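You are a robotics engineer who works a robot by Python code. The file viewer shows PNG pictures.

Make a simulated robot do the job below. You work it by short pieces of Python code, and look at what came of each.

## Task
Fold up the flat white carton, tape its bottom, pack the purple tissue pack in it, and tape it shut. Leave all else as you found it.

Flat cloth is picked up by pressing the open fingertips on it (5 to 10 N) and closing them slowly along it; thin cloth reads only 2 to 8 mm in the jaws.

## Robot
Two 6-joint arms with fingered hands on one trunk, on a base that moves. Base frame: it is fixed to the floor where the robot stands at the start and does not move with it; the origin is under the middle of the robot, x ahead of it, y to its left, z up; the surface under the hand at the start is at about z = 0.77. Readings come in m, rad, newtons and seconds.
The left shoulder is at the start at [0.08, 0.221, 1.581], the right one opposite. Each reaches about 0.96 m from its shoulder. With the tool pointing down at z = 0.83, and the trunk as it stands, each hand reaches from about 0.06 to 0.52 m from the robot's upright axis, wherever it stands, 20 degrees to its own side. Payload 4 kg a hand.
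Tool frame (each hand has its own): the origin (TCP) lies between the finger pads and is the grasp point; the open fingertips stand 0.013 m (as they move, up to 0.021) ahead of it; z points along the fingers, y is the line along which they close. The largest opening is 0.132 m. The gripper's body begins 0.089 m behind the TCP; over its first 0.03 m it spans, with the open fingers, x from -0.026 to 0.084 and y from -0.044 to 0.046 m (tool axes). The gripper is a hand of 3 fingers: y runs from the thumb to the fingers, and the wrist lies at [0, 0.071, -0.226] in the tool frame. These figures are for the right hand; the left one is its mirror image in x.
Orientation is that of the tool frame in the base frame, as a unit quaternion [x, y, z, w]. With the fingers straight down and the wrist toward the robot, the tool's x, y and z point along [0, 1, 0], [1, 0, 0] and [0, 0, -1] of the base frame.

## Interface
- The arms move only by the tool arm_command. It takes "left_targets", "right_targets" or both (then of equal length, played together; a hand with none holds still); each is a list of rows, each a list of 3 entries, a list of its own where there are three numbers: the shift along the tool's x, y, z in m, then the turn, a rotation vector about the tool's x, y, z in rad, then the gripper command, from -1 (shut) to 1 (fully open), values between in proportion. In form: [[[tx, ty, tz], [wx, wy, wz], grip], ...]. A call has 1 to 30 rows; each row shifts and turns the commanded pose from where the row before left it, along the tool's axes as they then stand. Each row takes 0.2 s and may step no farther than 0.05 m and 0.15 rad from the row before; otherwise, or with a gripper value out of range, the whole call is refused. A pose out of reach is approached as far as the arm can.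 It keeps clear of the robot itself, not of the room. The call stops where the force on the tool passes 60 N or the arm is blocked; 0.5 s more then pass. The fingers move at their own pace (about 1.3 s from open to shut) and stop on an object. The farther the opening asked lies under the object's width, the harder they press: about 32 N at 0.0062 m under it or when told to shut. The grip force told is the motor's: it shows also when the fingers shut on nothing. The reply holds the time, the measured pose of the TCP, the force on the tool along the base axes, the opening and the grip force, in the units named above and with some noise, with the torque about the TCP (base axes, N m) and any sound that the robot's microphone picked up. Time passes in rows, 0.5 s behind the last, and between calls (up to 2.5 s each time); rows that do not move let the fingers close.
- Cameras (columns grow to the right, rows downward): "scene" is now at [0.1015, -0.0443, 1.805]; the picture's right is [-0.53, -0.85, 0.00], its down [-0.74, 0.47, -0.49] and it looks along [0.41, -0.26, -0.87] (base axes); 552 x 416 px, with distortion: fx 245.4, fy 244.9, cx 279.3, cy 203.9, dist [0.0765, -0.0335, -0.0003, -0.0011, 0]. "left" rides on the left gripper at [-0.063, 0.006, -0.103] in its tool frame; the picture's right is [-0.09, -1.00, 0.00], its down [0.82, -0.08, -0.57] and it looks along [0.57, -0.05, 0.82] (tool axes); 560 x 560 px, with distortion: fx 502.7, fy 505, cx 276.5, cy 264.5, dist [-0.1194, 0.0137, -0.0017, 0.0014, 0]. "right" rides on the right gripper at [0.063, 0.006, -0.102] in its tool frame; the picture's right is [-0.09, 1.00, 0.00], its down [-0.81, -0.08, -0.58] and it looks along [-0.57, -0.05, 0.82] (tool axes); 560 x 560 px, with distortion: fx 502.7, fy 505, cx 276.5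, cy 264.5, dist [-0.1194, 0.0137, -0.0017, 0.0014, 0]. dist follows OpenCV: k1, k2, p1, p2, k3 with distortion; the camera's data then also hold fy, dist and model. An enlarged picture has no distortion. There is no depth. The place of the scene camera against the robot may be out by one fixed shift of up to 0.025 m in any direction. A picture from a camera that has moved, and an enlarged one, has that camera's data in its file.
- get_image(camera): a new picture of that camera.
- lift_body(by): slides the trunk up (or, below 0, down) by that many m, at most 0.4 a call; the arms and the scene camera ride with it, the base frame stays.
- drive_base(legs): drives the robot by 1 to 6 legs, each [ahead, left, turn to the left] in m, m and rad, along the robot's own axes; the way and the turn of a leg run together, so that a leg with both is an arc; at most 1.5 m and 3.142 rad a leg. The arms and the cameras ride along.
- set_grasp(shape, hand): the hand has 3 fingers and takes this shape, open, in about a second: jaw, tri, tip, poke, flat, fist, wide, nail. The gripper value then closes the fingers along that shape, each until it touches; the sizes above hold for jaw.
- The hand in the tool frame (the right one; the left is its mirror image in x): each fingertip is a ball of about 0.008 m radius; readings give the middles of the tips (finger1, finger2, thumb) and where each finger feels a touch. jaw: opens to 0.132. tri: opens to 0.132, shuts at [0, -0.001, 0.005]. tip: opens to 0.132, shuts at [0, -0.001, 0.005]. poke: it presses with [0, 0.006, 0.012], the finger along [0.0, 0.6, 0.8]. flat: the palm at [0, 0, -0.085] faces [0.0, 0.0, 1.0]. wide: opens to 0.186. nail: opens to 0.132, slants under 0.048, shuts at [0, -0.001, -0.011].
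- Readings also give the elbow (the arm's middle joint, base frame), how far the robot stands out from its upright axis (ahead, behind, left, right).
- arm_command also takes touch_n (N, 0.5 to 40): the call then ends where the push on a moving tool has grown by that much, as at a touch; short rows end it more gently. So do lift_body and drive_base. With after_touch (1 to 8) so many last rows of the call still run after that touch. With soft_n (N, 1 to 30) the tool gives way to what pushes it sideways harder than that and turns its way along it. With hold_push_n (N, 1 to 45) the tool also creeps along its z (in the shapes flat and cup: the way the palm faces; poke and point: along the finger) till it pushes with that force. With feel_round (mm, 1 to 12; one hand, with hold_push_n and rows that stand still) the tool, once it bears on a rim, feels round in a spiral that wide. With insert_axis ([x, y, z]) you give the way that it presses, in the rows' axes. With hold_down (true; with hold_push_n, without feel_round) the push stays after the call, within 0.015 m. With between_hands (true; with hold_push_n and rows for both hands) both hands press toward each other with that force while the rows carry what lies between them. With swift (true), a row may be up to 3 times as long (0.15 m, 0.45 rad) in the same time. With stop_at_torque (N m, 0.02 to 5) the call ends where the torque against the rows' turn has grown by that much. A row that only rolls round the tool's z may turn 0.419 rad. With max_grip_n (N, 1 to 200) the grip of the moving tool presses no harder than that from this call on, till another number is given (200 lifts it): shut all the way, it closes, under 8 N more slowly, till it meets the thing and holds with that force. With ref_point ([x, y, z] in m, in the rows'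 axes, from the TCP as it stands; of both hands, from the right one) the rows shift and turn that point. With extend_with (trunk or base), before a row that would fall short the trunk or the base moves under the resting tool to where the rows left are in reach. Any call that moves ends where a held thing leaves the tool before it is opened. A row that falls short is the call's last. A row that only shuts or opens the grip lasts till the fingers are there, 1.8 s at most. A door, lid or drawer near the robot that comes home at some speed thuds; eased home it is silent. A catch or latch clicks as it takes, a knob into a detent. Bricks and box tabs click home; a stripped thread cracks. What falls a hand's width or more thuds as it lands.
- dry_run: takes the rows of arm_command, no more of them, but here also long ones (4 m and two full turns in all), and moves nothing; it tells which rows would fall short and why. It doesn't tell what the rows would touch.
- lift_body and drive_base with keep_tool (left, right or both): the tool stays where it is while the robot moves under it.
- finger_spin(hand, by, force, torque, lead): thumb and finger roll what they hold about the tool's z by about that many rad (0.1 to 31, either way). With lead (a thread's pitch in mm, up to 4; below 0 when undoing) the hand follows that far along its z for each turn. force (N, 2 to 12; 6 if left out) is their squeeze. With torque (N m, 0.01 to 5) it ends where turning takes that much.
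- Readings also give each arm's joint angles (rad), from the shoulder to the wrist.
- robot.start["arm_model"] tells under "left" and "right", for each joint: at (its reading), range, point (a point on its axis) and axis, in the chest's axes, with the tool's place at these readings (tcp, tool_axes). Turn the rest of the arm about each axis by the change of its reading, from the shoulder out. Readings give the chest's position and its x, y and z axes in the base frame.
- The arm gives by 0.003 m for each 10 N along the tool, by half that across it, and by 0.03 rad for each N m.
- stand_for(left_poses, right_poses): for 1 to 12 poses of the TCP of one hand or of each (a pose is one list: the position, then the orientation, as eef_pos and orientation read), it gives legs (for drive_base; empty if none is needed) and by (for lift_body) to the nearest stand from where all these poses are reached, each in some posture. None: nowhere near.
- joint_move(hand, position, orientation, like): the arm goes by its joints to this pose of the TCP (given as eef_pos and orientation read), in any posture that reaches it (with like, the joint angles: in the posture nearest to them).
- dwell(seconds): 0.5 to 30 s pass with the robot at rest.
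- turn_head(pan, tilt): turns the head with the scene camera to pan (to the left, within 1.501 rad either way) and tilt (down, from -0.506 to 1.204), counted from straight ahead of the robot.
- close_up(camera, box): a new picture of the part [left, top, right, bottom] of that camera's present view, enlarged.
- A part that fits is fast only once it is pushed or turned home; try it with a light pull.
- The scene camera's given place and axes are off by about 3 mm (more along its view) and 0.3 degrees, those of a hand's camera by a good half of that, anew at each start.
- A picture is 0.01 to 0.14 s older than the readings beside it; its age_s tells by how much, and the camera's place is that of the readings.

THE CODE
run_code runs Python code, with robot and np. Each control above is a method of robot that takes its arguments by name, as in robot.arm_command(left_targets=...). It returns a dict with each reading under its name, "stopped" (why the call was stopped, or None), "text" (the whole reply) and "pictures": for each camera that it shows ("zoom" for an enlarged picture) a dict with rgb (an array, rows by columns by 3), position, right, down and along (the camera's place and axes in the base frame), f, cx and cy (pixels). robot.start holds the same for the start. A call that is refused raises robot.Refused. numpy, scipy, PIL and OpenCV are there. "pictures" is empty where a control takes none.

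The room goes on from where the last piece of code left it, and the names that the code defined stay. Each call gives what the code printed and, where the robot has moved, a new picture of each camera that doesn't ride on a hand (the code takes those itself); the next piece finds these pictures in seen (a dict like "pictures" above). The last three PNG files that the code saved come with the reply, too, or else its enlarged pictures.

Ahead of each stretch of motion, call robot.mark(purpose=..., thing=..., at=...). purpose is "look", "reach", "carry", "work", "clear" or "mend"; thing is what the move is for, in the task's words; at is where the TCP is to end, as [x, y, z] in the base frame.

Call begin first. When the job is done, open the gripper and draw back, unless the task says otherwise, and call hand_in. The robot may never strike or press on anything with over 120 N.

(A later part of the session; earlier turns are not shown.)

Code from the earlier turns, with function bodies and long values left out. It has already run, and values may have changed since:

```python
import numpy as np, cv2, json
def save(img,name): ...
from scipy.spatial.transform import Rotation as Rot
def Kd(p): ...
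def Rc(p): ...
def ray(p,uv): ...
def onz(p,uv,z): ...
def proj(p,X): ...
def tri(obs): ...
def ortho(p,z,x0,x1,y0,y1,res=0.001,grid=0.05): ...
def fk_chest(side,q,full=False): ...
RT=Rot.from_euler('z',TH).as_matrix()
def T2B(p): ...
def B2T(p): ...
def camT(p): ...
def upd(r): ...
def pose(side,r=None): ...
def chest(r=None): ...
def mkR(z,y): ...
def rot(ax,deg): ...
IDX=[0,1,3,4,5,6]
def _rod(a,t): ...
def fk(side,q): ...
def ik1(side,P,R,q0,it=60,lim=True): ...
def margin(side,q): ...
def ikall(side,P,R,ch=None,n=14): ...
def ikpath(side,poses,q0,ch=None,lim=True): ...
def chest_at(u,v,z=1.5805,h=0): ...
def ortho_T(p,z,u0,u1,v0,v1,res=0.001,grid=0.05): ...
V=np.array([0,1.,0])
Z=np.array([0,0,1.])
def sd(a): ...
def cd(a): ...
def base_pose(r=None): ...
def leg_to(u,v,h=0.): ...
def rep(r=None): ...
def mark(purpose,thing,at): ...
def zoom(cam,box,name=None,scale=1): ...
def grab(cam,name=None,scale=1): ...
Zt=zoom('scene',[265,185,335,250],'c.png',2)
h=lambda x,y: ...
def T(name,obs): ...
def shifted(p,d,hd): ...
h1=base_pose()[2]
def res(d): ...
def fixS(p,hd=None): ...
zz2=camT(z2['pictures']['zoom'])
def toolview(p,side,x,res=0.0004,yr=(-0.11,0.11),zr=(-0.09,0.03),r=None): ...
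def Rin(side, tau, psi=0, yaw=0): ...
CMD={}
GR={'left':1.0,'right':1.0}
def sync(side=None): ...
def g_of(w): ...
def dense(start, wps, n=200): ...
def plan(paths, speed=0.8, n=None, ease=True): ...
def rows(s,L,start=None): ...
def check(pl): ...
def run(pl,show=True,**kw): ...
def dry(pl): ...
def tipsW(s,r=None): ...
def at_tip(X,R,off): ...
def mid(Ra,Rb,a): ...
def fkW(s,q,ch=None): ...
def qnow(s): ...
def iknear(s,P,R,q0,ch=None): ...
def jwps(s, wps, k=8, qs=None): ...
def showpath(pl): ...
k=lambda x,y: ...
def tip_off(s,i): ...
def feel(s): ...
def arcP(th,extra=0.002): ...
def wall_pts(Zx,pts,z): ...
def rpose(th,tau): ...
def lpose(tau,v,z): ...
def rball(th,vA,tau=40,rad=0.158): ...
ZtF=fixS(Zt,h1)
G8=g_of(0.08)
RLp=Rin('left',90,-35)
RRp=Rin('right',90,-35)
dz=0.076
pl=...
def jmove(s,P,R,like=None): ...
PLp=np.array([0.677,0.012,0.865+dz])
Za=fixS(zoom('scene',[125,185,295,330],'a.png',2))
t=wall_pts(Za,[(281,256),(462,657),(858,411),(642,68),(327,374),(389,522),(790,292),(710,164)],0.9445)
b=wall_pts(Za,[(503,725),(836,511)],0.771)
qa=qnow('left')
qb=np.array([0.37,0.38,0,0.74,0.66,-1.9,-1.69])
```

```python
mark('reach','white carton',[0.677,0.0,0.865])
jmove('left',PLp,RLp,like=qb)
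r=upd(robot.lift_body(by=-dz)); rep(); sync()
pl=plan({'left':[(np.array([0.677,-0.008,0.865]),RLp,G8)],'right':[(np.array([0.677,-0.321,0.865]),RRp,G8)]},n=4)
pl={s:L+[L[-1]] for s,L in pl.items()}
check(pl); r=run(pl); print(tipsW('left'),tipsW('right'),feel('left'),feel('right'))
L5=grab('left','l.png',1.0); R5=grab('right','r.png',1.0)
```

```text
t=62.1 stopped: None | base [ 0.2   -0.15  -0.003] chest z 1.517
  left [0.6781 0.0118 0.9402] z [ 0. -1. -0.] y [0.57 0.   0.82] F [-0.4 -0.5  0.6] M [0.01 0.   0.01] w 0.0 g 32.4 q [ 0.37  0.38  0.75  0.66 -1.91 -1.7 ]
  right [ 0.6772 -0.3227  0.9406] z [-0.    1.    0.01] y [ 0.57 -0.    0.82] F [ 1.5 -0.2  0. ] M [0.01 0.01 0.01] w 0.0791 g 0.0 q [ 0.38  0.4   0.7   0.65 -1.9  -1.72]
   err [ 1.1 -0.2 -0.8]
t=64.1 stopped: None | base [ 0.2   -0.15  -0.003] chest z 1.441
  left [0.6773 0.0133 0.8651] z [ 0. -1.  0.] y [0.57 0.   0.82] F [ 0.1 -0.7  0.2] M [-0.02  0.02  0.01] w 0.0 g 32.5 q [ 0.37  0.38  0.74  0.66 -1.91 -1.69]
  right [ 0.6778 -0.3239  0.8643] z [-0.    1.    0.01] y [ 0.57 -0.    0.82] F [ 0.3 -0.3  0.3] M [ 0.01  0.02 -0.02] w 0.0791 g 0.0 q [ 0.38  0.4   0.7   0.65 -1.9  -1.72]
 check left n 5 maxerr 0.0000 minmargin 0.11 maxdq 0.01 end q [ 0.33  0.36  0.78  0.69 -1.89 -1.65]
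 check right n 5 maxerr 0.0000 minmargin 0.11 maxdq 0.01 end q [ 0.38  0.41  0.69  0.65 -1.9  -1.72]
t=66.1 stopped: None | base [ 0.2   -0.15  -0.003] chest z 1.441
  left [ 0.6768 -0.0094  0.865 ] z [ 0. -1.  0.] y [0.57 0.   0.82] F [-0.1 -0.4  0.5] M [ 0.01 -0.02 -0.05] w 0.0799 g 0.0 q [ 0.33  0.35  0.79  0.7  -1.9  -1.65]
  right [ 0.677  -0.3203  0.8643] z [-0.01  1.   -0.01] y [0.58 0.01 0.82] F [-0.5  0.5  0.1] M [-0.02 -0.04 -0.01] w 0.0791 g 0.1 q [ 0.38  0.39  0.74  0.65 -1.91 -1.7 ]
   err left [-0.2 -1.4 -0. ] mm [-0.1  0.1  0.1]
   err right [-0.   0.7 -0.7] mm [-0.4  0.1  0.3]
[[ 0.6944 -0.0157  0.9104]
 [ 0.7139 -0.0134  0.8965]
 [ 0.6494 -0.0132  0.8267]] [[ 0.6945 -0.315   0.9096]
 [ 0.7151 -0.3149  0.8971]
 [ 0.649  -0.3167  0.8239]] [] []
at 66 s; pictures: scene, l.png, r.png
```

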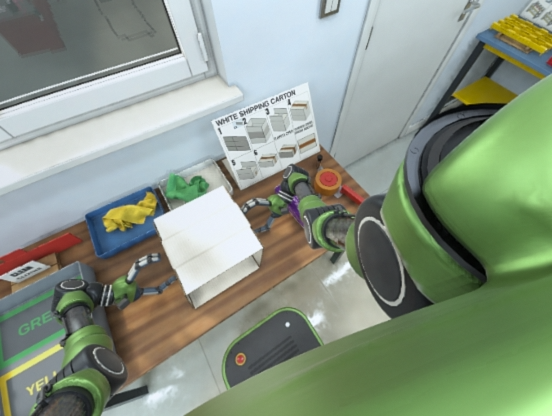

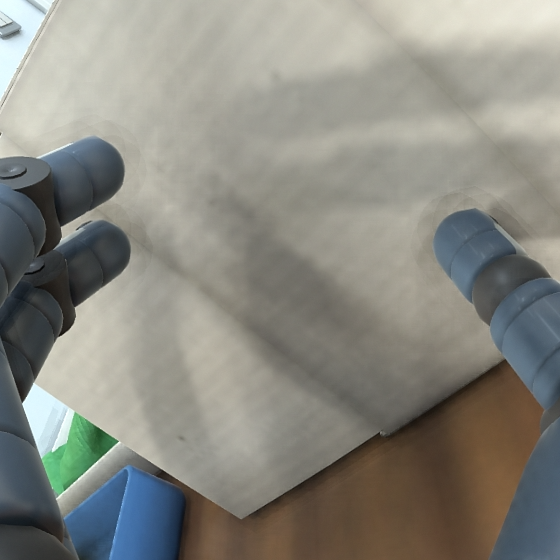

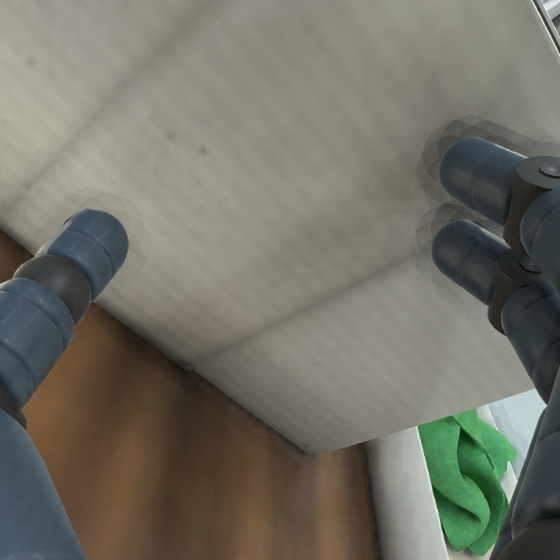

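```python
mark('reach','white carton',[0.673,-0.305,0.865])
pl=plan({'left':[(np.array([0.673,-0.0235,0.865]),RLp,G8)],'right':[(np.array([0.673,-0.3055,0.865]),RRp,G8)]},n=4)
r=run(pl)
def still(n,sides=('left','right')): return {s:[(CMD[s][0],CMD[s][1],GR[s])]*n for s in sides}
r=run(still(5),hold_push_n=7,between_hands=True)
print(r['text'])
```

```text
t=67.7 stopped: None | base [ 0.2   -0.15  -0.003] chest z 1.441
  left [ 0.6749 -0.0221  0.865 ] z [ 0. -1.  0.] y [0.57 0.   0.82] F [ 0.3  7.3 -0.7] M [-0.24  0.02  0.21] w 0.0805 g 0.1 q [ 0.31  0.32  0.84  0.72 -1.89 -1.62]
  right [ 0.673  -0.3077  0.8656] z [0. 1. 0.] y [ 0.58 -0.    0.82] F [ 0.3 -7.7 -0.2] M [ 0.26 -0.02 -0.12] w 0.0795 g 0.1 q [ 0.35  0.35  0.79  0.68 -1.91 -1.67]
   ['left_touch: [[-0.0099, 0.0505, 0.0143], [0.0128, 0.0504, 0.0136], -]', 'right_touch: [[0.0143, 0.0501, 0.0135], [-0.0088, 0.0494, 0.0148], [0.0046, -0.0536, 0.0135]]']
   err left [ 1.9  1.4 -0. ] mm [-0.1 -0.   0.2]
   err right [ 0.  -2.2  0.6] mm [ 0.1  0.1 -0.1]
t=69.1 stopped: None | base [ 0.2   -0.15  -0.003] chest z 1.441
  left [ 0.6748 -0.0223  0.865 ] z [ 0. -1.  0.] y [0.57 0.   0.82] F [ 0.1  7.7 -0.3] M [-0.27  0.04  0.16] w 0.079 g 0.2 q [ 0.31  0.32  0.84  0.72 -1.89 -1.62]
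  right [ 0.6728 -0.3077  0.8657] z [0.   1.   0.01] y [ 0.57 -0.01  0.82] F [-0.6 -5.9 -0.3] M [ 0.28  0.01 -0.11] w 0.0805 g 0.1 q [ 0.36  0.35  0.79  0.68 -1.91 -1.67]
   ['left_mean force: [2.38, 6.71, -0.65]', 'left_touch: [[-0.0105, 0.05, 0.014], [0.013, 0.0515, 0.0142], -]', 'right_mean force: [-2.36, -6.58, -0.06]', 'right_touch: [[0.0133, 0.0503, 0.014], -, [0.0031, -0.0545, 0.014]]']
   err left [ 1.8  1.2 -0. ] mm [-0.2 -0.   0.1]
   err right [-0.2 -2.2  0.7] mm [ 0.4  0.1 -0.1]
clock: 69.1
left_eef_pos: [0.6414, -0.2108, 0.865]
left_orientation: [0.696, 0.115, -0.306, 0.639]
left_contact_force: [2.3, 7.4, -0.3]
left_mean force: [2.38, 6.71, -0.65]
left_moment: [-0.25, 0.11, 0.16]
left_gripper_width: 0.079
left_finger_force: 0.2
left_shape: jaw
left_fingertips: [[-0.0121, 0.0479, 0.0059], [0.0116, 0.0476, 0.005], [-0.0007, -0.0493, 0.0042]]
left_touch: [[-0.0105, 0.05, 0.014], [0.013, 0.0515, 0.0142], -]
left_joint angles: [0.307, 0.318, 0.0, 0.838, 0.719, -1.892, -1.621]
left_elbow: [0.4447, -0.0088, 1.0982]
right_eef_pos: [0.5594, -0.4842, 0.8657]
right_orientation: [0.306, 0.635, 0.7, -0.115]
right_contact_force: [-2.2, -5.5, -0.3]
right_mean force: [-2.36, -6.58, -0.06]
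right_moment: [0.27, -0.07, -0.11]
right_gripper_width: 0.0805
right_finger_force: 0.1
right_shape: jaw
right_fingertips: [[0.0117, 0.0472, 0.0049], [-0.0123, 0.0488, 0.0049], [-0.0003, -0.0491, 0.004]]
right_touch: [[0.0133, 0.0503, 0.014], -, [0.0031, -0.0545, 0.014]]
right_joint angles: [0.356, 0.347, 0.0, 0.789, 0.681, -1.913, -1.672]
right_elbow: [0.2948, -0.5368, 1.1007]
left joints allow a turn about the tool's z of: [1.571, -0.349]
right joints allow a turn about the tool's z of: [0.349, -1.571]
trunk travel left (down, up): [-0.694, 0.146]
robot x, y, heading: [0.1499, -0.2006, -0.287]
stands out: [0.576, 0.29, 0.416, 0.44]
chest position: [0.1552, -0.2034, 1.441]
chest axes: [[0.9593, -0.2822, -0.0026], [0.2822, 0.9593, 0.0001], [0.0024, -0.0008, 1.0]]
head pan, tilt: [-0.562, 1.056]
at 69 s; pictures: scene
```

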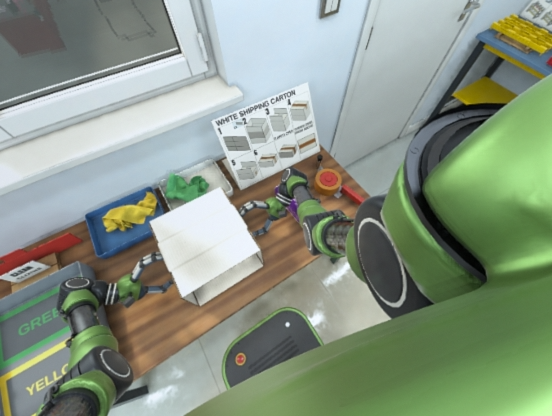

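```python
def about(P,R,axis_tool,deg,pt_tool):
    Rn=R@rot(axis_tool,deg); return P+R@np.array(pt_tool)-Rn@np.array(pt_tool),Rn
w={}
for s in ('left','right'):
    P,R=about(CMD[s][0],{'left':RLp,'right':RRp}[s],[1,0,0],-1.5,[0,0.03,0.013]); P[0]=0.674
    w[s]=[(P,R,G8),(P+[0,0,0.005],R,G8),(P+[0,0,0.015],R,G8),(P+[0,0,0.026],R,G8),(P+[0,0,0.03],R,G8)]
mark('carry','white carton',w['right'][-1][0])
r=run(w,hold_push_n=8,between_hands=True)
Za=fixS(zoom('scene',[110,170,310,330],'a.png',2))
```

```text
t=70.8 stopped: None | base [ 0.2   -0.15  -0.003] chest z 1.441
  left [ 0.6733 -0.0223  0.8932] z [ 0.01 -1.    0.01] y [0.57 0.01 0.82] F [ 0.1  9.  -0.3] M [ 0.19 -0.05 -0.03] w 0.0801 g 0.1 q [ 0.31  0.26  1.01  0.76 -1.98 -1.53]
  right [ 0.6735 -0.3065  0.8947] z [0.01 1.   0.01] y [ 0.57 -0.01  0.82] F [-0.2 -8.1 -0.9] M [-0.18  0.01  0.17] w 0.0793 g 0.1 q [ 0.36  0.29  0.97  0.72 -2.   -1.58]
   ['left_touch: [-, [0.0153, 0.0503, 0.0151], [0.0042, -0.0537, 0.013]]', 'right_touch: [[0.0161, 0.0501, 0.0146], [-0.0073, 0.0505, 0.0135], [0.0048, -0.0549, 0.0133]]']
   err left [-0.7  0.8 -1.5] mm [ 0.7  0.1 -0.2]
   err right [-0.5  0.5 -0.7] mm [-0.8 -0.2  0.3]
at 71 s; pictures: scene, a.png
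```

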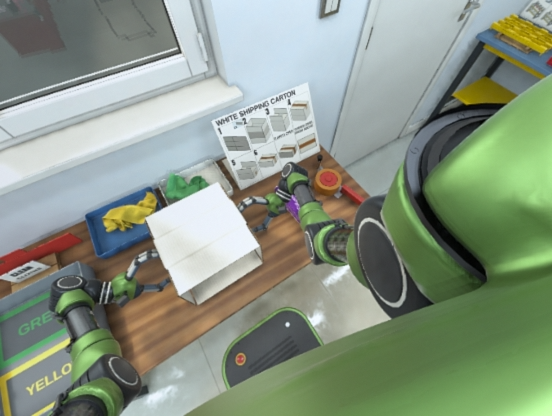

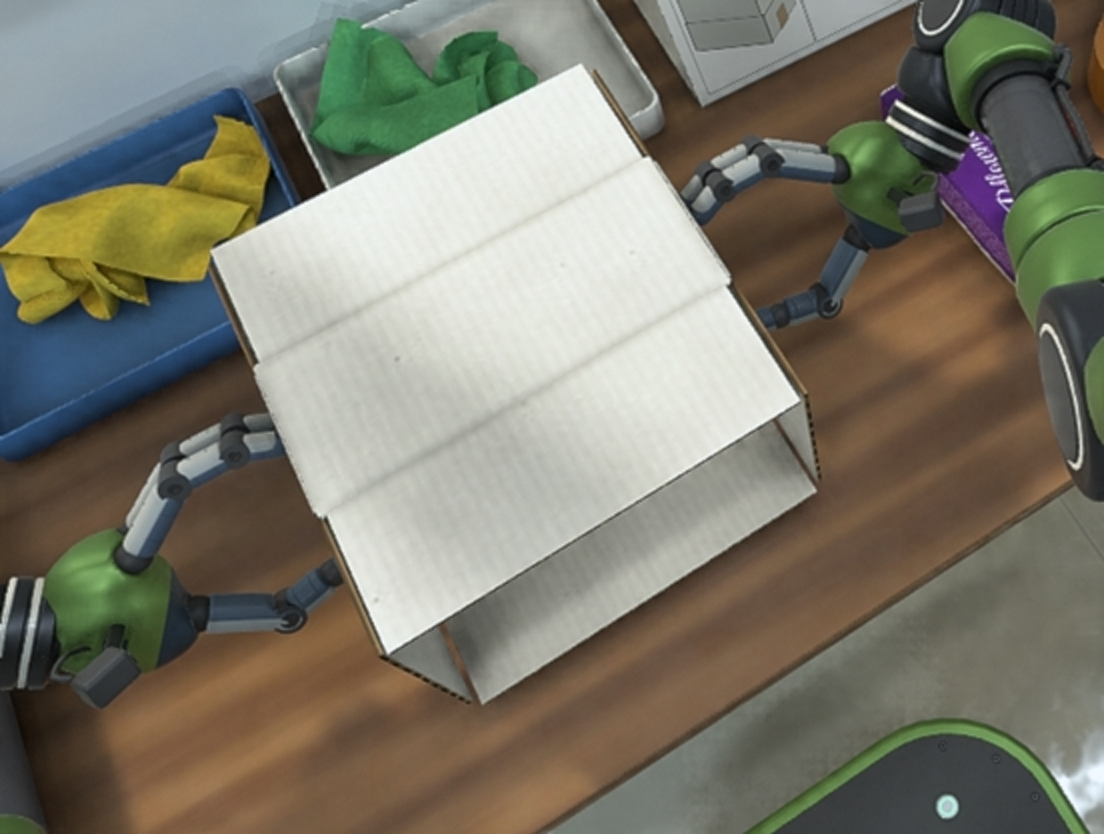

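```python
C0=np.array([0.676,-0.1645,0.886])
rel={s:(CMD[s][0]-C0,CMD[s][1]) for s in ('left','right')}
def carry(C,a,rel=None,yaw=0,G=None):
    Rm=rot(Z,yaw)@rot(V,-a); return {s:(np.array(C)+Rm@rel[s][0],Rm@rel[s][1],GR[s]) for s in rel}
seq=[([0.674,-0.1645,0.900],10),([0.668,-0.1645,0.920],22),([0.657,-0.1645,0.940],40),([0.647,-0.1645,0.947],58),([0.639,-0.1645,0.938],78),([0.635,-0.1645,0.922],90)]
W_=[carry(C,a,rel) for C,a in seq]
pl=plan({s:[w_[s] for w_ in W_] for s in rel},speed=0.65)
check(pl); dry(pl)
```

```text
check left n 19 maxerr 0.0000 minmargin 0.04 maxdq 0.11 end q [ 0.43 -0.12  1.49  1.23 -1.35 -2.78]
 check right n 19 maxerr 0.0001 minmargin 0.02 maxdq 0.11 end q [ 0.51 -0.09  1.46  1.22 -1.42 -2.81]
every row is in reach
left fingertips at the last pose, as now bent (base frame): [[0.55, -0.191, 0.938], [0.563, -0.195, 0.958], [0.632, -0.216, 0.892]]
right fingertips at the last pose, as now bent (base frame): [[0.472, -0.45, 0.938], [0.486, -0.455, 0.957], [0.556, -0.475, 0.892]]
at 71 s; pictures: scene
```

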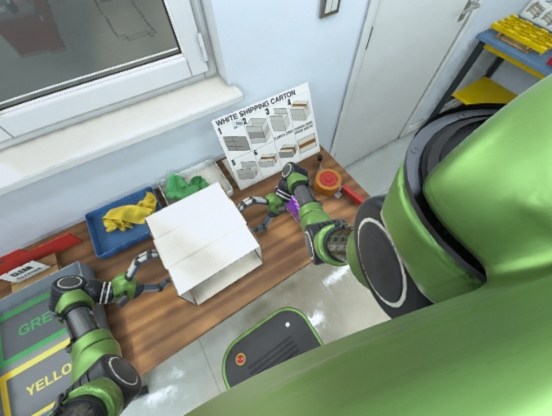

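```python
mark('carry','white carton',pl['right'][-1][0])
r=run(pl,hold_push_n=8,between_hands=True)
Za=fixS(zoom('scene',[110,170,310,340],'a.png',2)); L6=grab('left','l.png'); R6=grab('right','r.png')
```

```text
t=75.4 stopped: None | base [ 0.2   -0.15  -0.003] chest z 1.440
  left [ 0.628  -0.0215  0.9202] z [-0.   -1.    0.01] y [-0.82  0.01  0.57] F [-0.6  7.5  0. ] M [ 0.05 -0.07  0.11] w 0.0797 g 0.0 q [ 0.44 -0.12  1.49  1.24 -1.36 -2.78]
  right [ 0.6273 -0.3076  0.9197] z [-0.    1.    0.01] y [-0.82 -0.01  0.57] F [ 0.4 -7.6 -1.9] M [-0.14  0.02 -0.1 ] w 0.081 g 0.0 q [ 0.51 -0.1   1.47  1.22 -1.41 -2.8 ]
   ['left_touch: [[-0.0119, 0.0498, 0.0136], [0.0111, 0.0512, 0.0139], [0.0001, -0.0546, 0.0128]]', 'right_touch: [[0.0162, 0.0503, 0.0158], -, [0.0052, -0.0548, 0.0142]]']
   err left [0.2 0.8 0.9] mm [-0.1 -0.3  0.3]
   err right [ 1.  -1.1  0.2] mm [-0.1  0.2 -0.4]
at 75 s; pictures: scene, a.png, l.png, r.png
```

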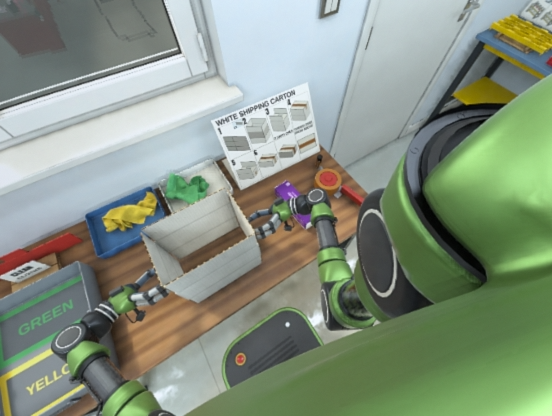

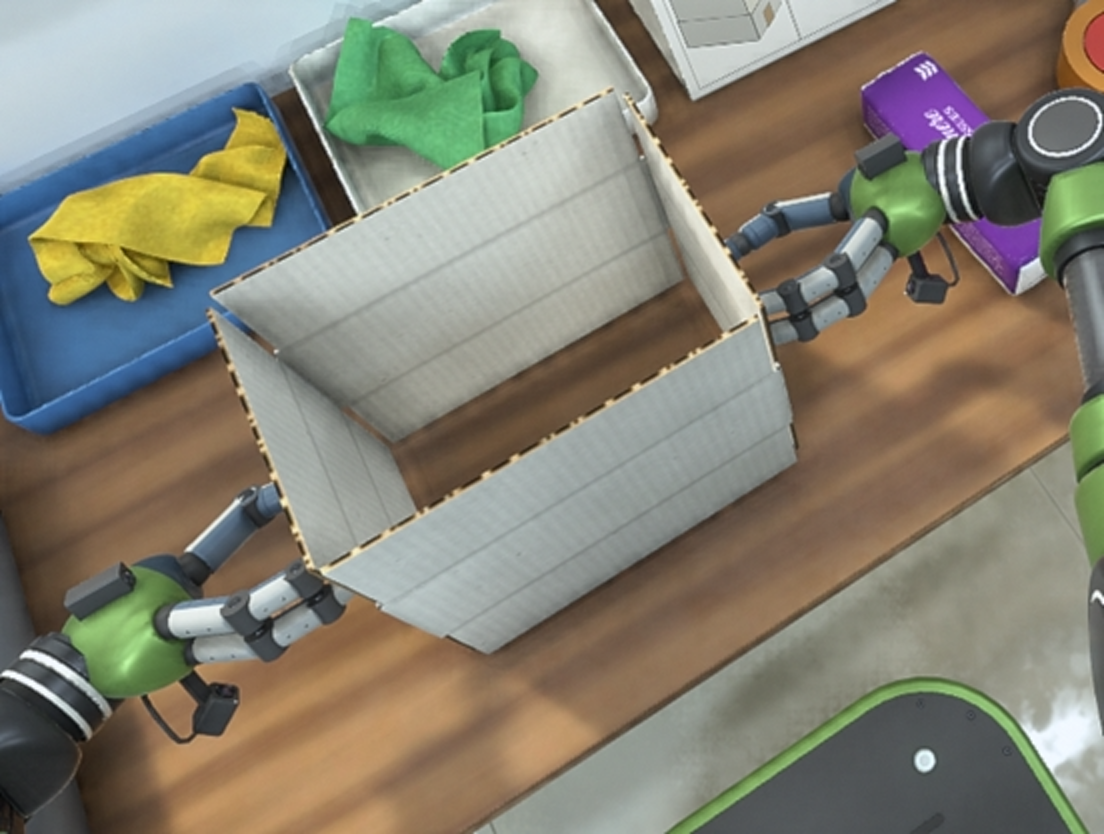

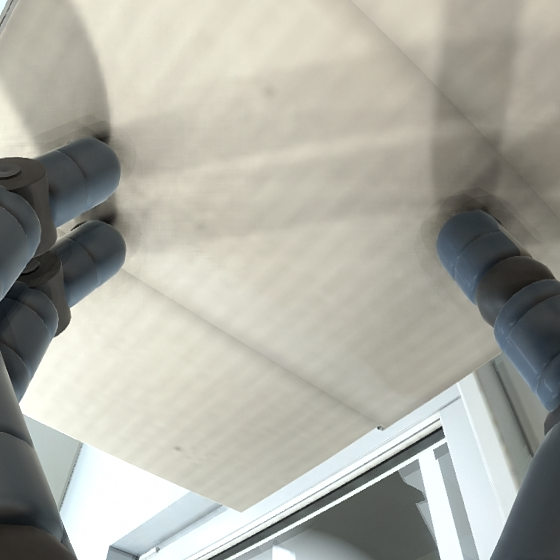

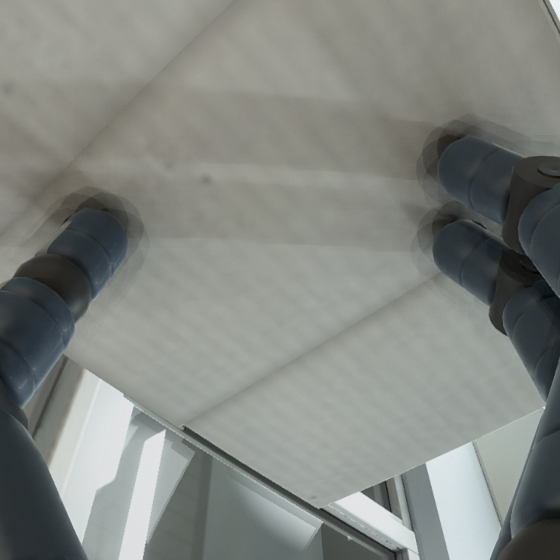

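```python
print(wall_pts(Za,[(488,654),(797,459),(393,441)],0.786), wall_pts(Za,[(213,294),(612,89),(757,317),(321,571)],1.057))
def shift_rows(d,n,sides=('left','right')):
    return {s:[(CMD[s][0]+np.array(d[s] if isinstance(d,dict) else d)*(i+1)/n,CMD[s][1],GR[s]) for i in range(n)] for s in sides}
mark('carry','white carton',CMD['right'][0]-[0,0,0.016])
r=run(shift_rows([0,0,-0.02],10),touch_n=2.5)
Za=fixS(zoom('scene',[110,170,310,340],'a.png',2))
```

```text
[[ 0.5459 -0.0455  0.786 ]
 [ 0.5494 -0.2892  0.786 ]
 [ 0.7196 -0.0453  0.786 ]] [[ 0.7198 -0.0427  1.057 ]
 [ 0.724  -0.2834  1.057 ]
 [ 0.551  -0.2846  1.057 ]
 [ 0.5486 -0.0423  1.057 ]]
t=77.7 stopped: stopped in row 9 (left hand): the force on the tool changed by as much as was asked; the commanded pose now lies on the row's line, as far along as the tool got | base [ 0.2   -0.15  -0.003] chest z 1.440
  left [ 0.6282 -0.0206  0.909 ] z [-0.   -1.    0.01] y [-0.82  0.01  0.57] F [0.3 3.9 0.3] M [ 0.02 -0.03  0.  ] w 0.08 g 0.1 q [ 0.45 -0.12  1.45  1.24 -1.35 -2.82]
  right [ 0.6264 -0.3071  0.9055] z [0.   1.   0.01] y [-0.82 -0.    0.57] F [-1.2 -2.3 -0.5] M [ 0.02 -0.04  0.06] w 0.0798 g 0.2 q [ 0.51 -0.09  1.42  1.23 -1.4  -2.84]
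   ['left_touch: [[-0.0147, 0.0493, 0.014], -, [-0.0036, -0.0535, 0.014]]', 'right_touch: [[0.014, 0.0506, 0.0139], -, [0.0048, -0.0538, 0.013]]']
   err left [0.3 0.9 8.8] mm [ 0.1 -0.1  0.2]
   err right [-1.   0.4  5.8] mm [ 0.1 -0.1 -0.1]
at 78 s; pictures: scene, a.png
```

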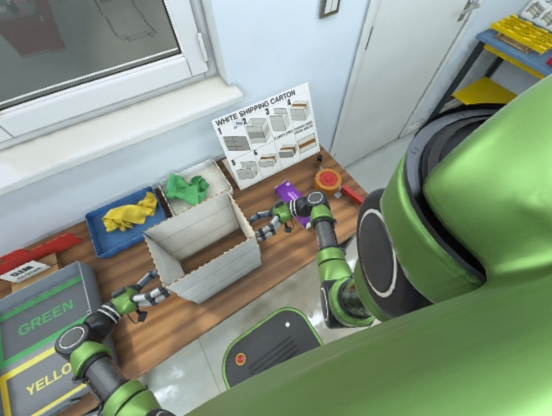

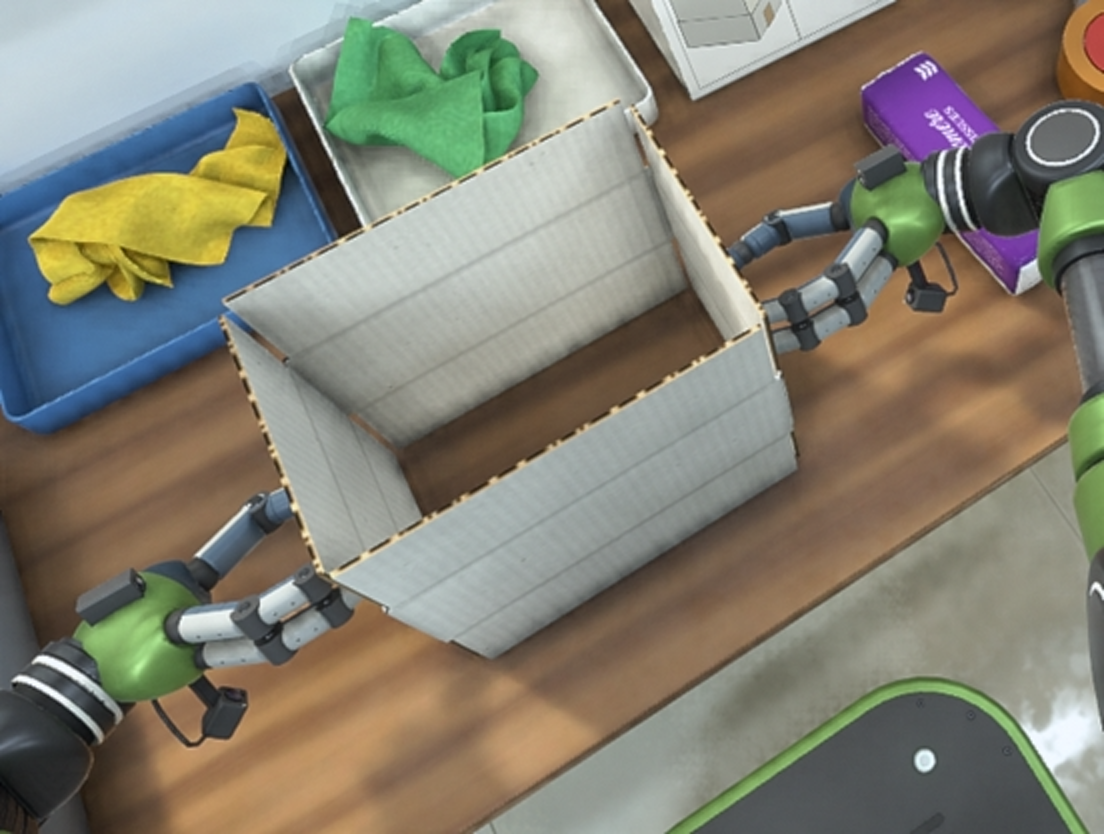

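```python
OPN=0.09; G9=g_of(OPN)
FING=lambda w:[0,w/2+0.008,0.005]
def fing_pose(s,inw,up,tau,hv,hz,uc,w=OPN):
    sg=1 if s=='right' else -1; R=Rin(s,tau)
    return (at_tip([uc,hv+sg*inw,hz+up],R,FING(w)),R,g_of(w))
HV={'left':-0.037,'right':-0.291}; HZ=0.9535; UC=0.635
wp={}
for s,sg in (('left',-1),('right',1)):
    P,R=CMD[s]; wp[s]=[(P+np.array([0,-sg*0.018,0]),R,G8),fing_pose(s,-0.03,0.066-0.11,65,HV[s],HZ,UC)]
pl=plan(wp,speed=0.75); check(pl)
mark('reach','short flaps of the carton',wp['right'][-1][0]+[0,0,0.11])
r=run(pl,show=False)
r=upd(robot.lift_body(by=0.11)); rep(); sync()
Za=fixS(zoom('scene',[120,190,300,340],'a.png',2))
print(tipsW('left'),tipsW('right'))
```

```text
check left n 12 maxerr 0.0002 minmargin 0.18 maxdq 0.11 end q [ 0.34 -0.01  1.57  0.41 -1.7  -1.88]
 check right n 12 maxerr 0.0002 minmargin 0.15 maxdq 0.11 end q [ 0.4   0.02  1.53  0.41 -1.72 -1.94]
t=83.0 stopped: None | base [ 0.2   -0.15  -0.003] chest z 1.550
  left [0.6341 0.018  0.9717] z [-0.01 -0.91 -0.42] y [ 0.   -0.42  0.91] F [ 0.3 -0.3 -1.2] M [-0.02  0.    0.02] w 0.0887 g 0.0 q [ 0.34 -0.02  1.57  0.41 -1.7  -1.89]
  right [ 0.6369 -0.3448  0.974 ] z [-0.    0.91 -0.42] y [-0.    0.42  0.91] F [ 0.3 -0.6 -0.3] M [-0.05 -0.02  0.02] w 0.0891 g 0.0 q [ 0.39  0.01  1.55  0.41 -1.73 -1.94]
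[[ 0.6214 -0.0085  1.017 ]
 [ 0.6461 -0.0089  1.0165]
 [ 0.6343  0.0367  0.9211]] [[ 0.625  -0.319   1.0194]
 [ 0.6485 -0.3185  1.0185]
 [ 0.6369 -0.3635  0.9242]]
at 83 s; pictures: scene, a.png
```

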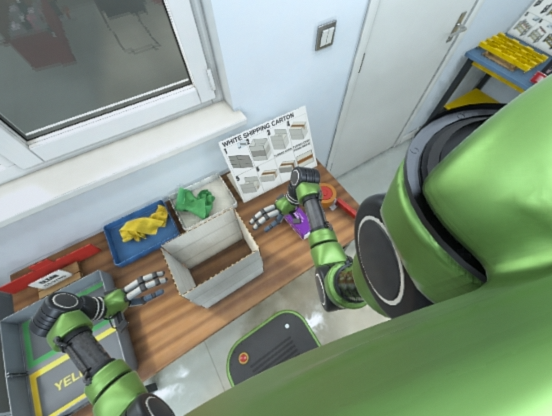

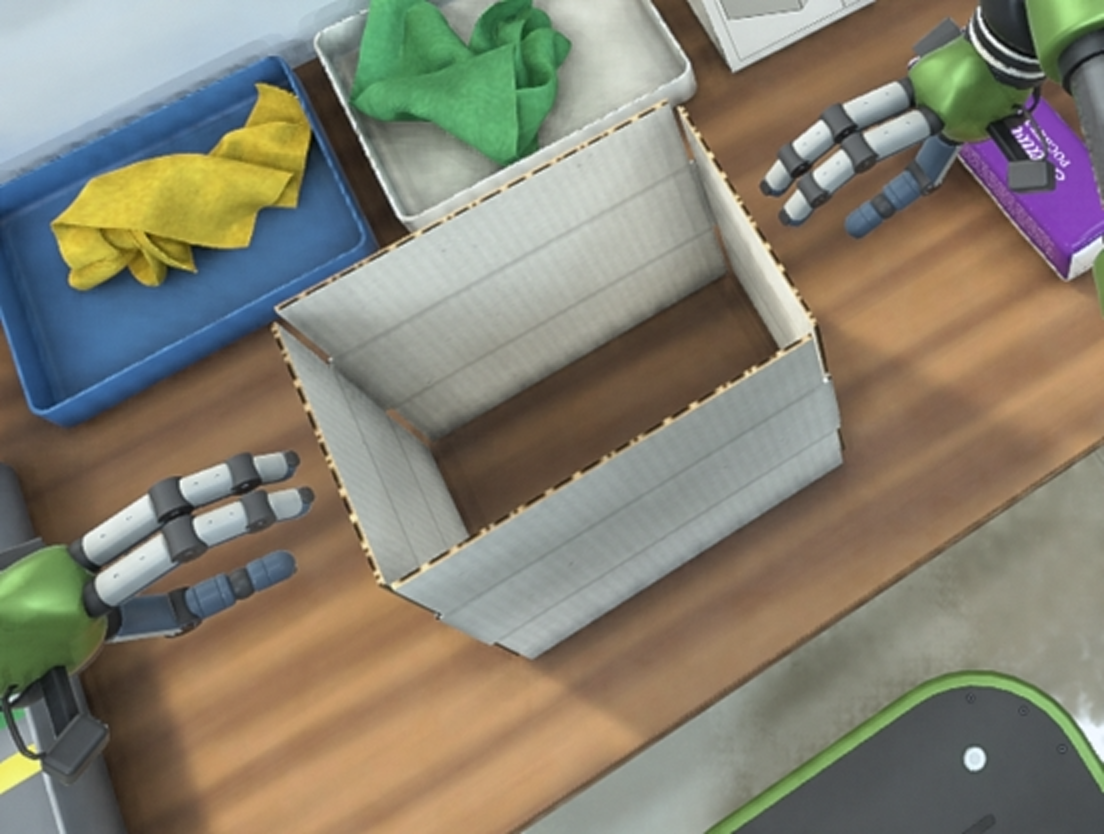

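```python
print(wall_pts(Za,[(277,309),(666,101),(811,333),(392,588),(274,325),(380,583),(679,107),(816,322)],1.041))
print(wall_pts(Za,[(530,659),(843,463),(438,440),(723,275)],0.77))
def fold_pose(s,a,rho=0.066,w=OPN,tau=None,off=0.010):
    tau=np.interp(a,[0,45,90,140],[62,48,36,25]) if tau is None else tau
    return fing_pose(s,rho*sd(a)-off*cd(a),rho*cd(a)+off*sd(a),tau,HV[s],HZ,UC,w)
pl=plan({s:[fold_pose(s,a) for a in (0,15,30,45,60,75,92)] for s in HV},speed=0.4)
check(pl); dry(pl)
pl2={s:[fold_pose(s,a) for a in (92,110,125,140)] for s in HV}
for s in HV: print(ikpath(s,[(p,r) for p,r,g in pl[s]+pl2[s]],qnow(s))[0][-4:,IDX].round(2))
```

```text
[[ 0.7218 -0.0433  1.041 ]
 [ 0.724  -0.2855  1.041 ]
 [ 0.5513 -0.2868  1.041 ]
 [ 0.5482 -0.0422  1.041 ]
 [ 0.7137 -0.0387  1.041 ]
 [ 0.5537 -0.038   1.041 ]
 [ 0.7161 -0.2902  1.041 ]
 [ 0.5553 -0.2923  1.041 ]]
[[ 0.5463 -0.0428  0.77  ]
 [ 0.5465 -0.2872  0.77  ]
 [ 0.7177 -0.0476  0.77  ]
 [ 0.7198 -0.2822  0.77  ]]
 check left n 11 maxerr 0.0001 minmargin 0.31 maxdq 0.06 end q [-0.15 -0.06  1.7  -0.08 -1.65 -1.43]
 check right n 11 maxerr 0.0001 minmargin 0.29 maxdq 0.06 end q [-0.08 -0.07  1.71 -0.08 -1.64 -1.5 ]
every row is in reach
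left fingertips at the last pose, as now bent (base frame): [[0.57, -0.273, 0.961], [0.593, -0.279, 0.961], [0.606, -0.193, 0.9]]
right fingertips at the last pose, as now bent (base frame): [[0.534, -0.391, 0.961], [0.557, -0.397, 0.961], [0.521, -0.476, 0.901]]
[[-0.15 -0.06  1.7  -0.08 -1.65 -1.43]
 [-0.18 -0.06  1.66 -0.15 -1.63 -1.39]
 [-0.2  -0.05  1.62 -0.2  -1.61 -1.37]
 [-0.21 -0.05  1.59 -0.26 -1.6  -1.36]]
[[-0.08 -0.07  1.71 -0.08 -1.64 -1.5 ]
 [-0.12 -0.06  1.66 -0.14 -1.62 -1.46]
 [-0.13 -0.06  1.63 -0.2  -1.6  -1.44]
 [-0.14 -0.06  1.6  -0.26 -1.58 -1.43]]
at 83 s; pictures: scene
```

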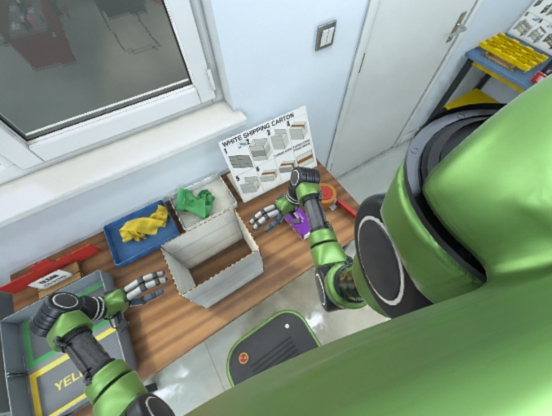

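```python
mark('work','short flaps of the carton',pl['right'][-1][0])
pl={s:L+[L[-1]]*2 for s,L in pl.items()}
r=run(pl)
Za=fixS(zoom('scene',[120,170,300,330],'a.png',2)); L7=grab('left','l.png'); R7=grab('right','r.png')
```

```text
t=86.0 stopped: None | base [ 0.2   -0.15  -0.003] chest z 1.550
  left [ 0.6375 -0.0566  0.9359] z [ 0.01 -0.59 -0.81] y [ 0.   -0.81  0.59] F [1.7 1.1 2.5] M [-0.19 -0.01  0.02] w 0.0891 g 0.0 q [-0.14 -0.07  1.72 -0.07 -1.65 -1.43]
  right [ 0.6351 -0.2696  0.935 ] z [-0.    0.59 -0.81] y [-0.01  0.81  0.59] F [-0.7 -1.8  3.3] M [ 0.15  0.01 -0.06] w 0.0892 g 0.1 q [-0.08 -0.08  1.72 -0.07 -1.65 -1.5 ]
   ['left_mean force: [1.14, 0.83, 2.93]', 'left_touch: [[-0.0114, 0.0489, 0.0111], [0.0111, 0.0487, 0.0111], -]', 'right_mean force: [-0.12, -1.21, 3.01]', 'right_touch: [[0.012, 0.0493, 0.0105], [-0.0119, 0.0486, 0.0111], -]']
   err left [2.5 0.6 1.5] mm [-0.5 -0.3  0.3]
   err right [0.1 1.1 0.6] mm [ 0.3 -0.1  0.3]
at 86 s; pictures: scene, a.png, l.png, r.png
```

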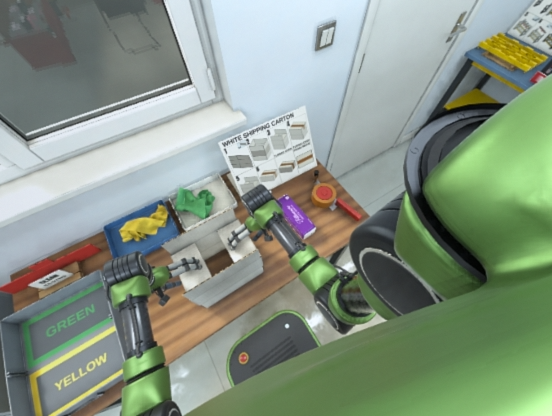

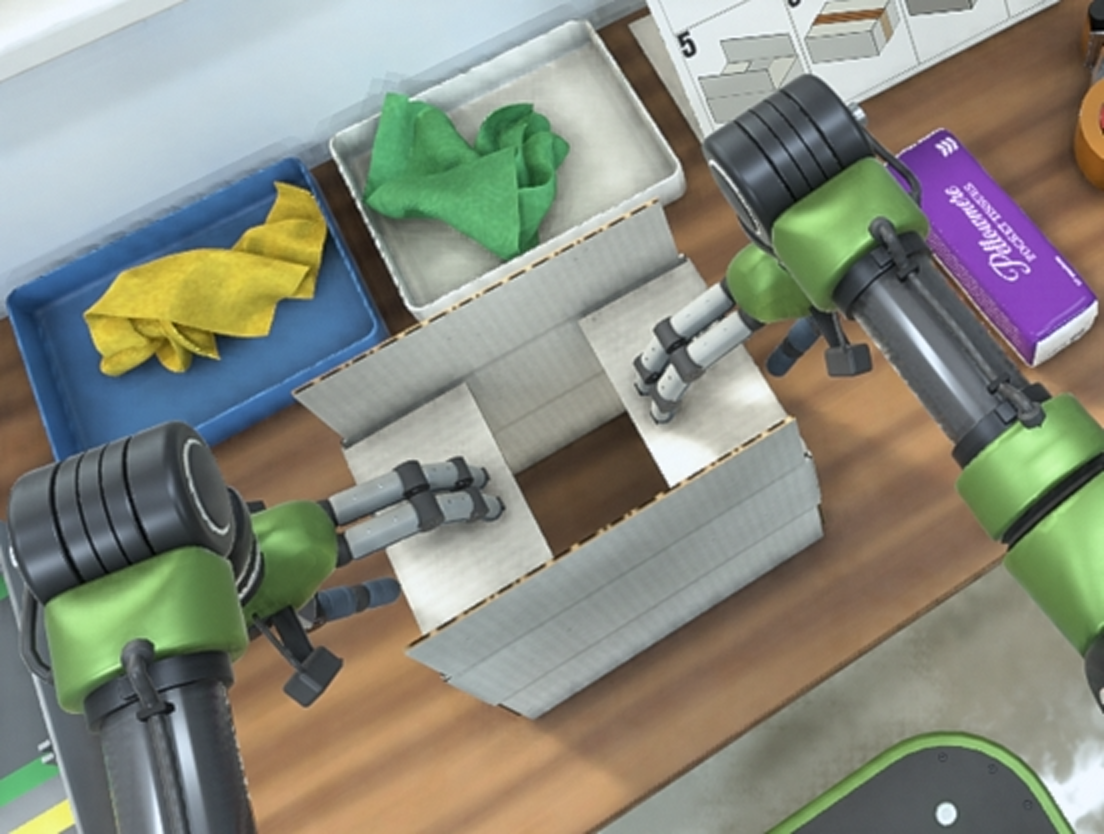

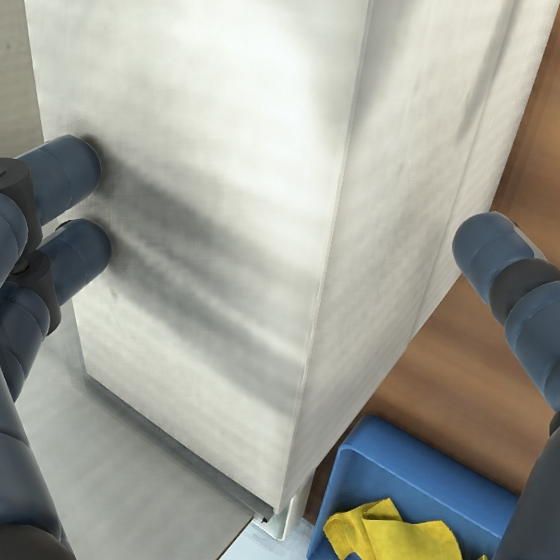

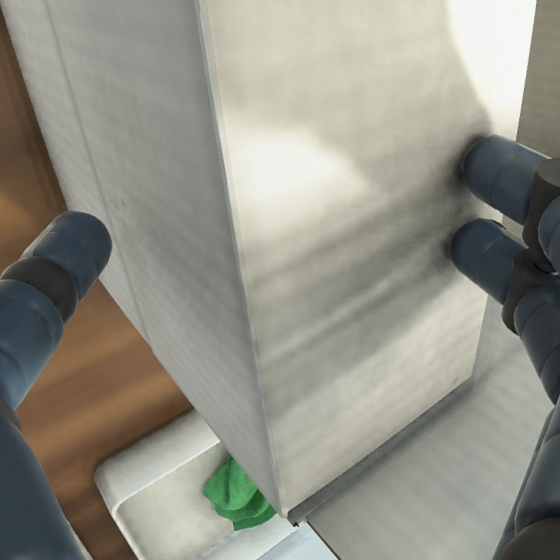

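```python
pl={s:[fold_pose(s,a) for a in (96,101,107,113,119,125,131,136,139,139,139)] for s in HV}
mark('work','short flaps of the carton',pl['right'][-1][0])
r=run(pl,touch_n=7)
Za=fixS(zoom('scene',[120,170,300,330],'a.png',2)); L7=grab('left','l.png'); R7=grab('right','r.png')
```

```text
t=89.0 stopped: None | base [ 0.2   -0.15  -0.003] chest z 1.550
  left [ 0.6354 -0.037   0.8943] z [ 0.   -0.43 -0.9 ] y [-0.   -0.9   0.43] F [ 0.7 -1.4  2.8] M [-0.09  0.05  0.  ] w 0.0883 g 0.1 q [-0.2  -0.05  1.6  -0.25 -1.6  -1.36]
  right [ 0.6341 -0.2893  0.8928] z [ 0.    0.43 -0.9 ] y [-0.    0.9   0.43] F [-0.4  1.5  2.7] M [ 0.15 -0.02  0.  ] w 0.0888 g 0.0 q [-0.15 -0.06  1.61 -0.25 -1.58 -1.43]
   ['left_mean force: [-0.05, -0.82, 2.59]', 'left_touch: [[-0.0111, 0.0462, 0.0075], [0.0107, 0.046, 0.0075], -]', 'right_mean force: [0.13, 1.2, 2.6]', 'right_touch: [[0.0124, 0.047, 0.0066], [-0.0114, 0.0466, 0.0069], -]']
   err left [0.4 0.7 2.1] mm [-0.2 -0.2  0.1]
   err right [-0.9  1.   0.6] mm [ 0.2 -0.1  0.1]
at 89 s; pictures: scene, a.png, l.png, r.png
```

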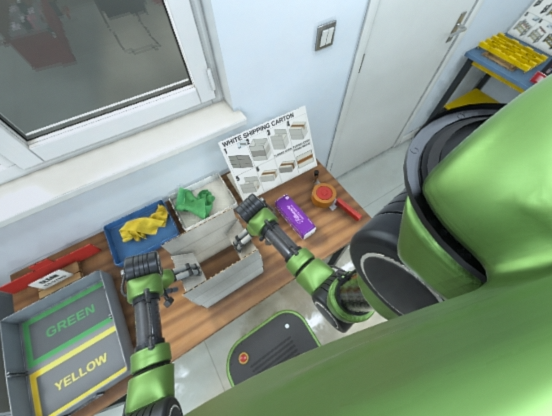

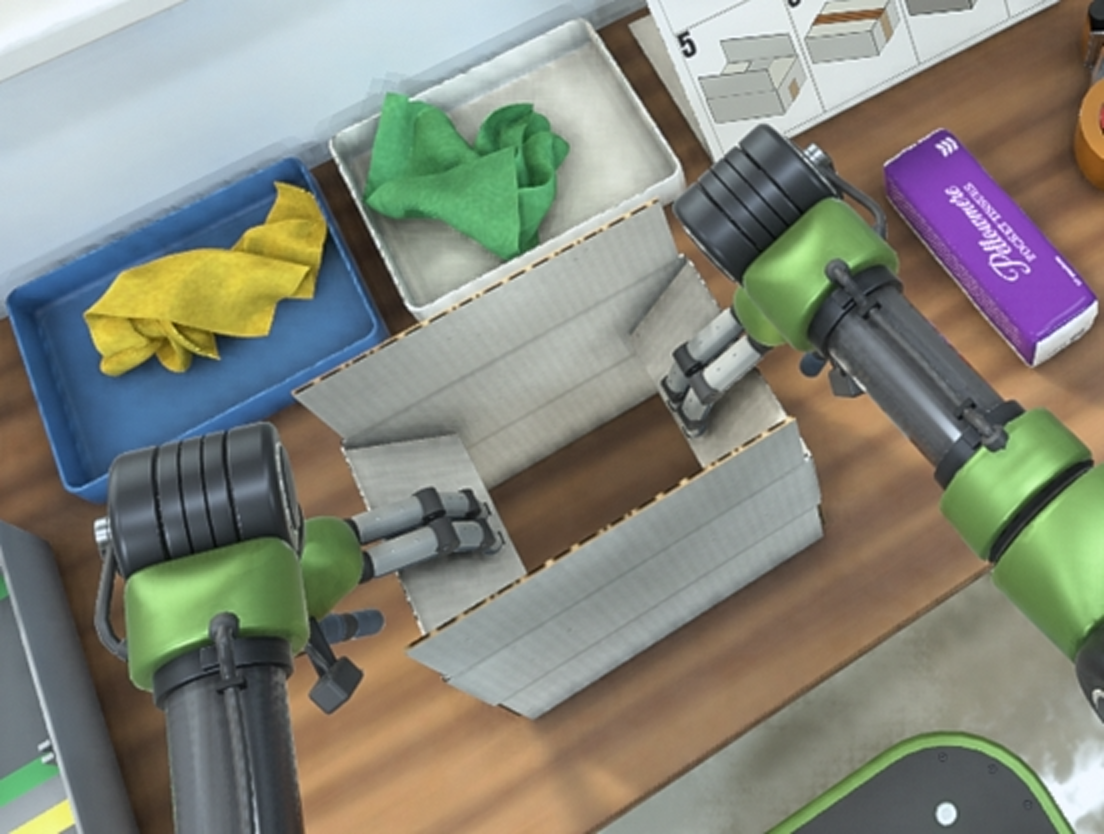

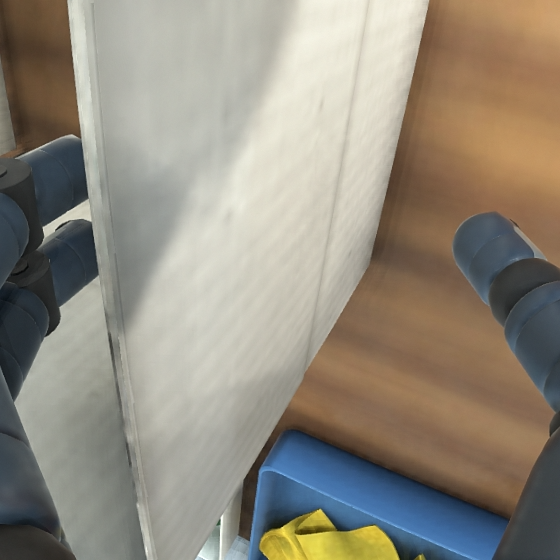

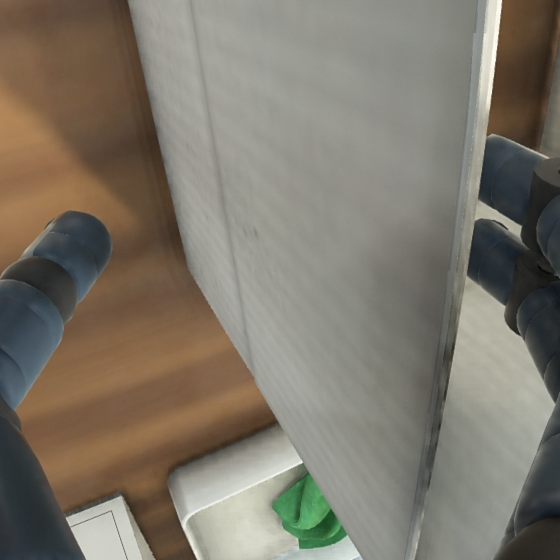

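```python
pl={s:[fold_pose(s,a) for a in (135,125,112,98,85,74,68,68,68)] for s in HV}
mark('clear','short flaps of the carton',pl['right'][-1][0])
r=run(pl)
Za=fixS(zoom('scene',[120,170,300,330],'a.png',2)); L7=grab('left','l.png'); R7=grab('right','r.png')
```

```text
t=91.0 stopped: None | base [ 0.2   -0.15  -0.003] chest z 1.550
  left [ 0.6355 -0.0513  0.9563] z [ 0.   -0.67 -0.74] y [ 0.   -0.74  0.67] F [ 0.1  0.1 -0.3] M [0.03 0.01 0.01] w 0.0887 g 0.1 q [-0.06 -0.08  1.76  0.04 -1.67 -1.5 ]
  right [ 0.6338 -0.2757  0.9557] z [ 0.    0.67 -0.75] y [0.   0.75 0.67] F [ 0.7 -0.1  0.2] M [-0.01 -0.    0.01] w 0.0895 g 0.1 q [ 0.   -0.09  1.76  0.03 -1.67 -1.57]
   ['left_mean force: [0.04, -0.2, 0.09]', 'right_mean force: [-0.51, -0.08, 0.38]']
   err left [0.5 0.4 0.5] mm [-0.3 -0.1  0.2]
   err right [-1.2  0.7 -0.1] mm [-0.1  0.  -0.2]
at 91 s; pictures: scene, a.png, l.png, r.png
```

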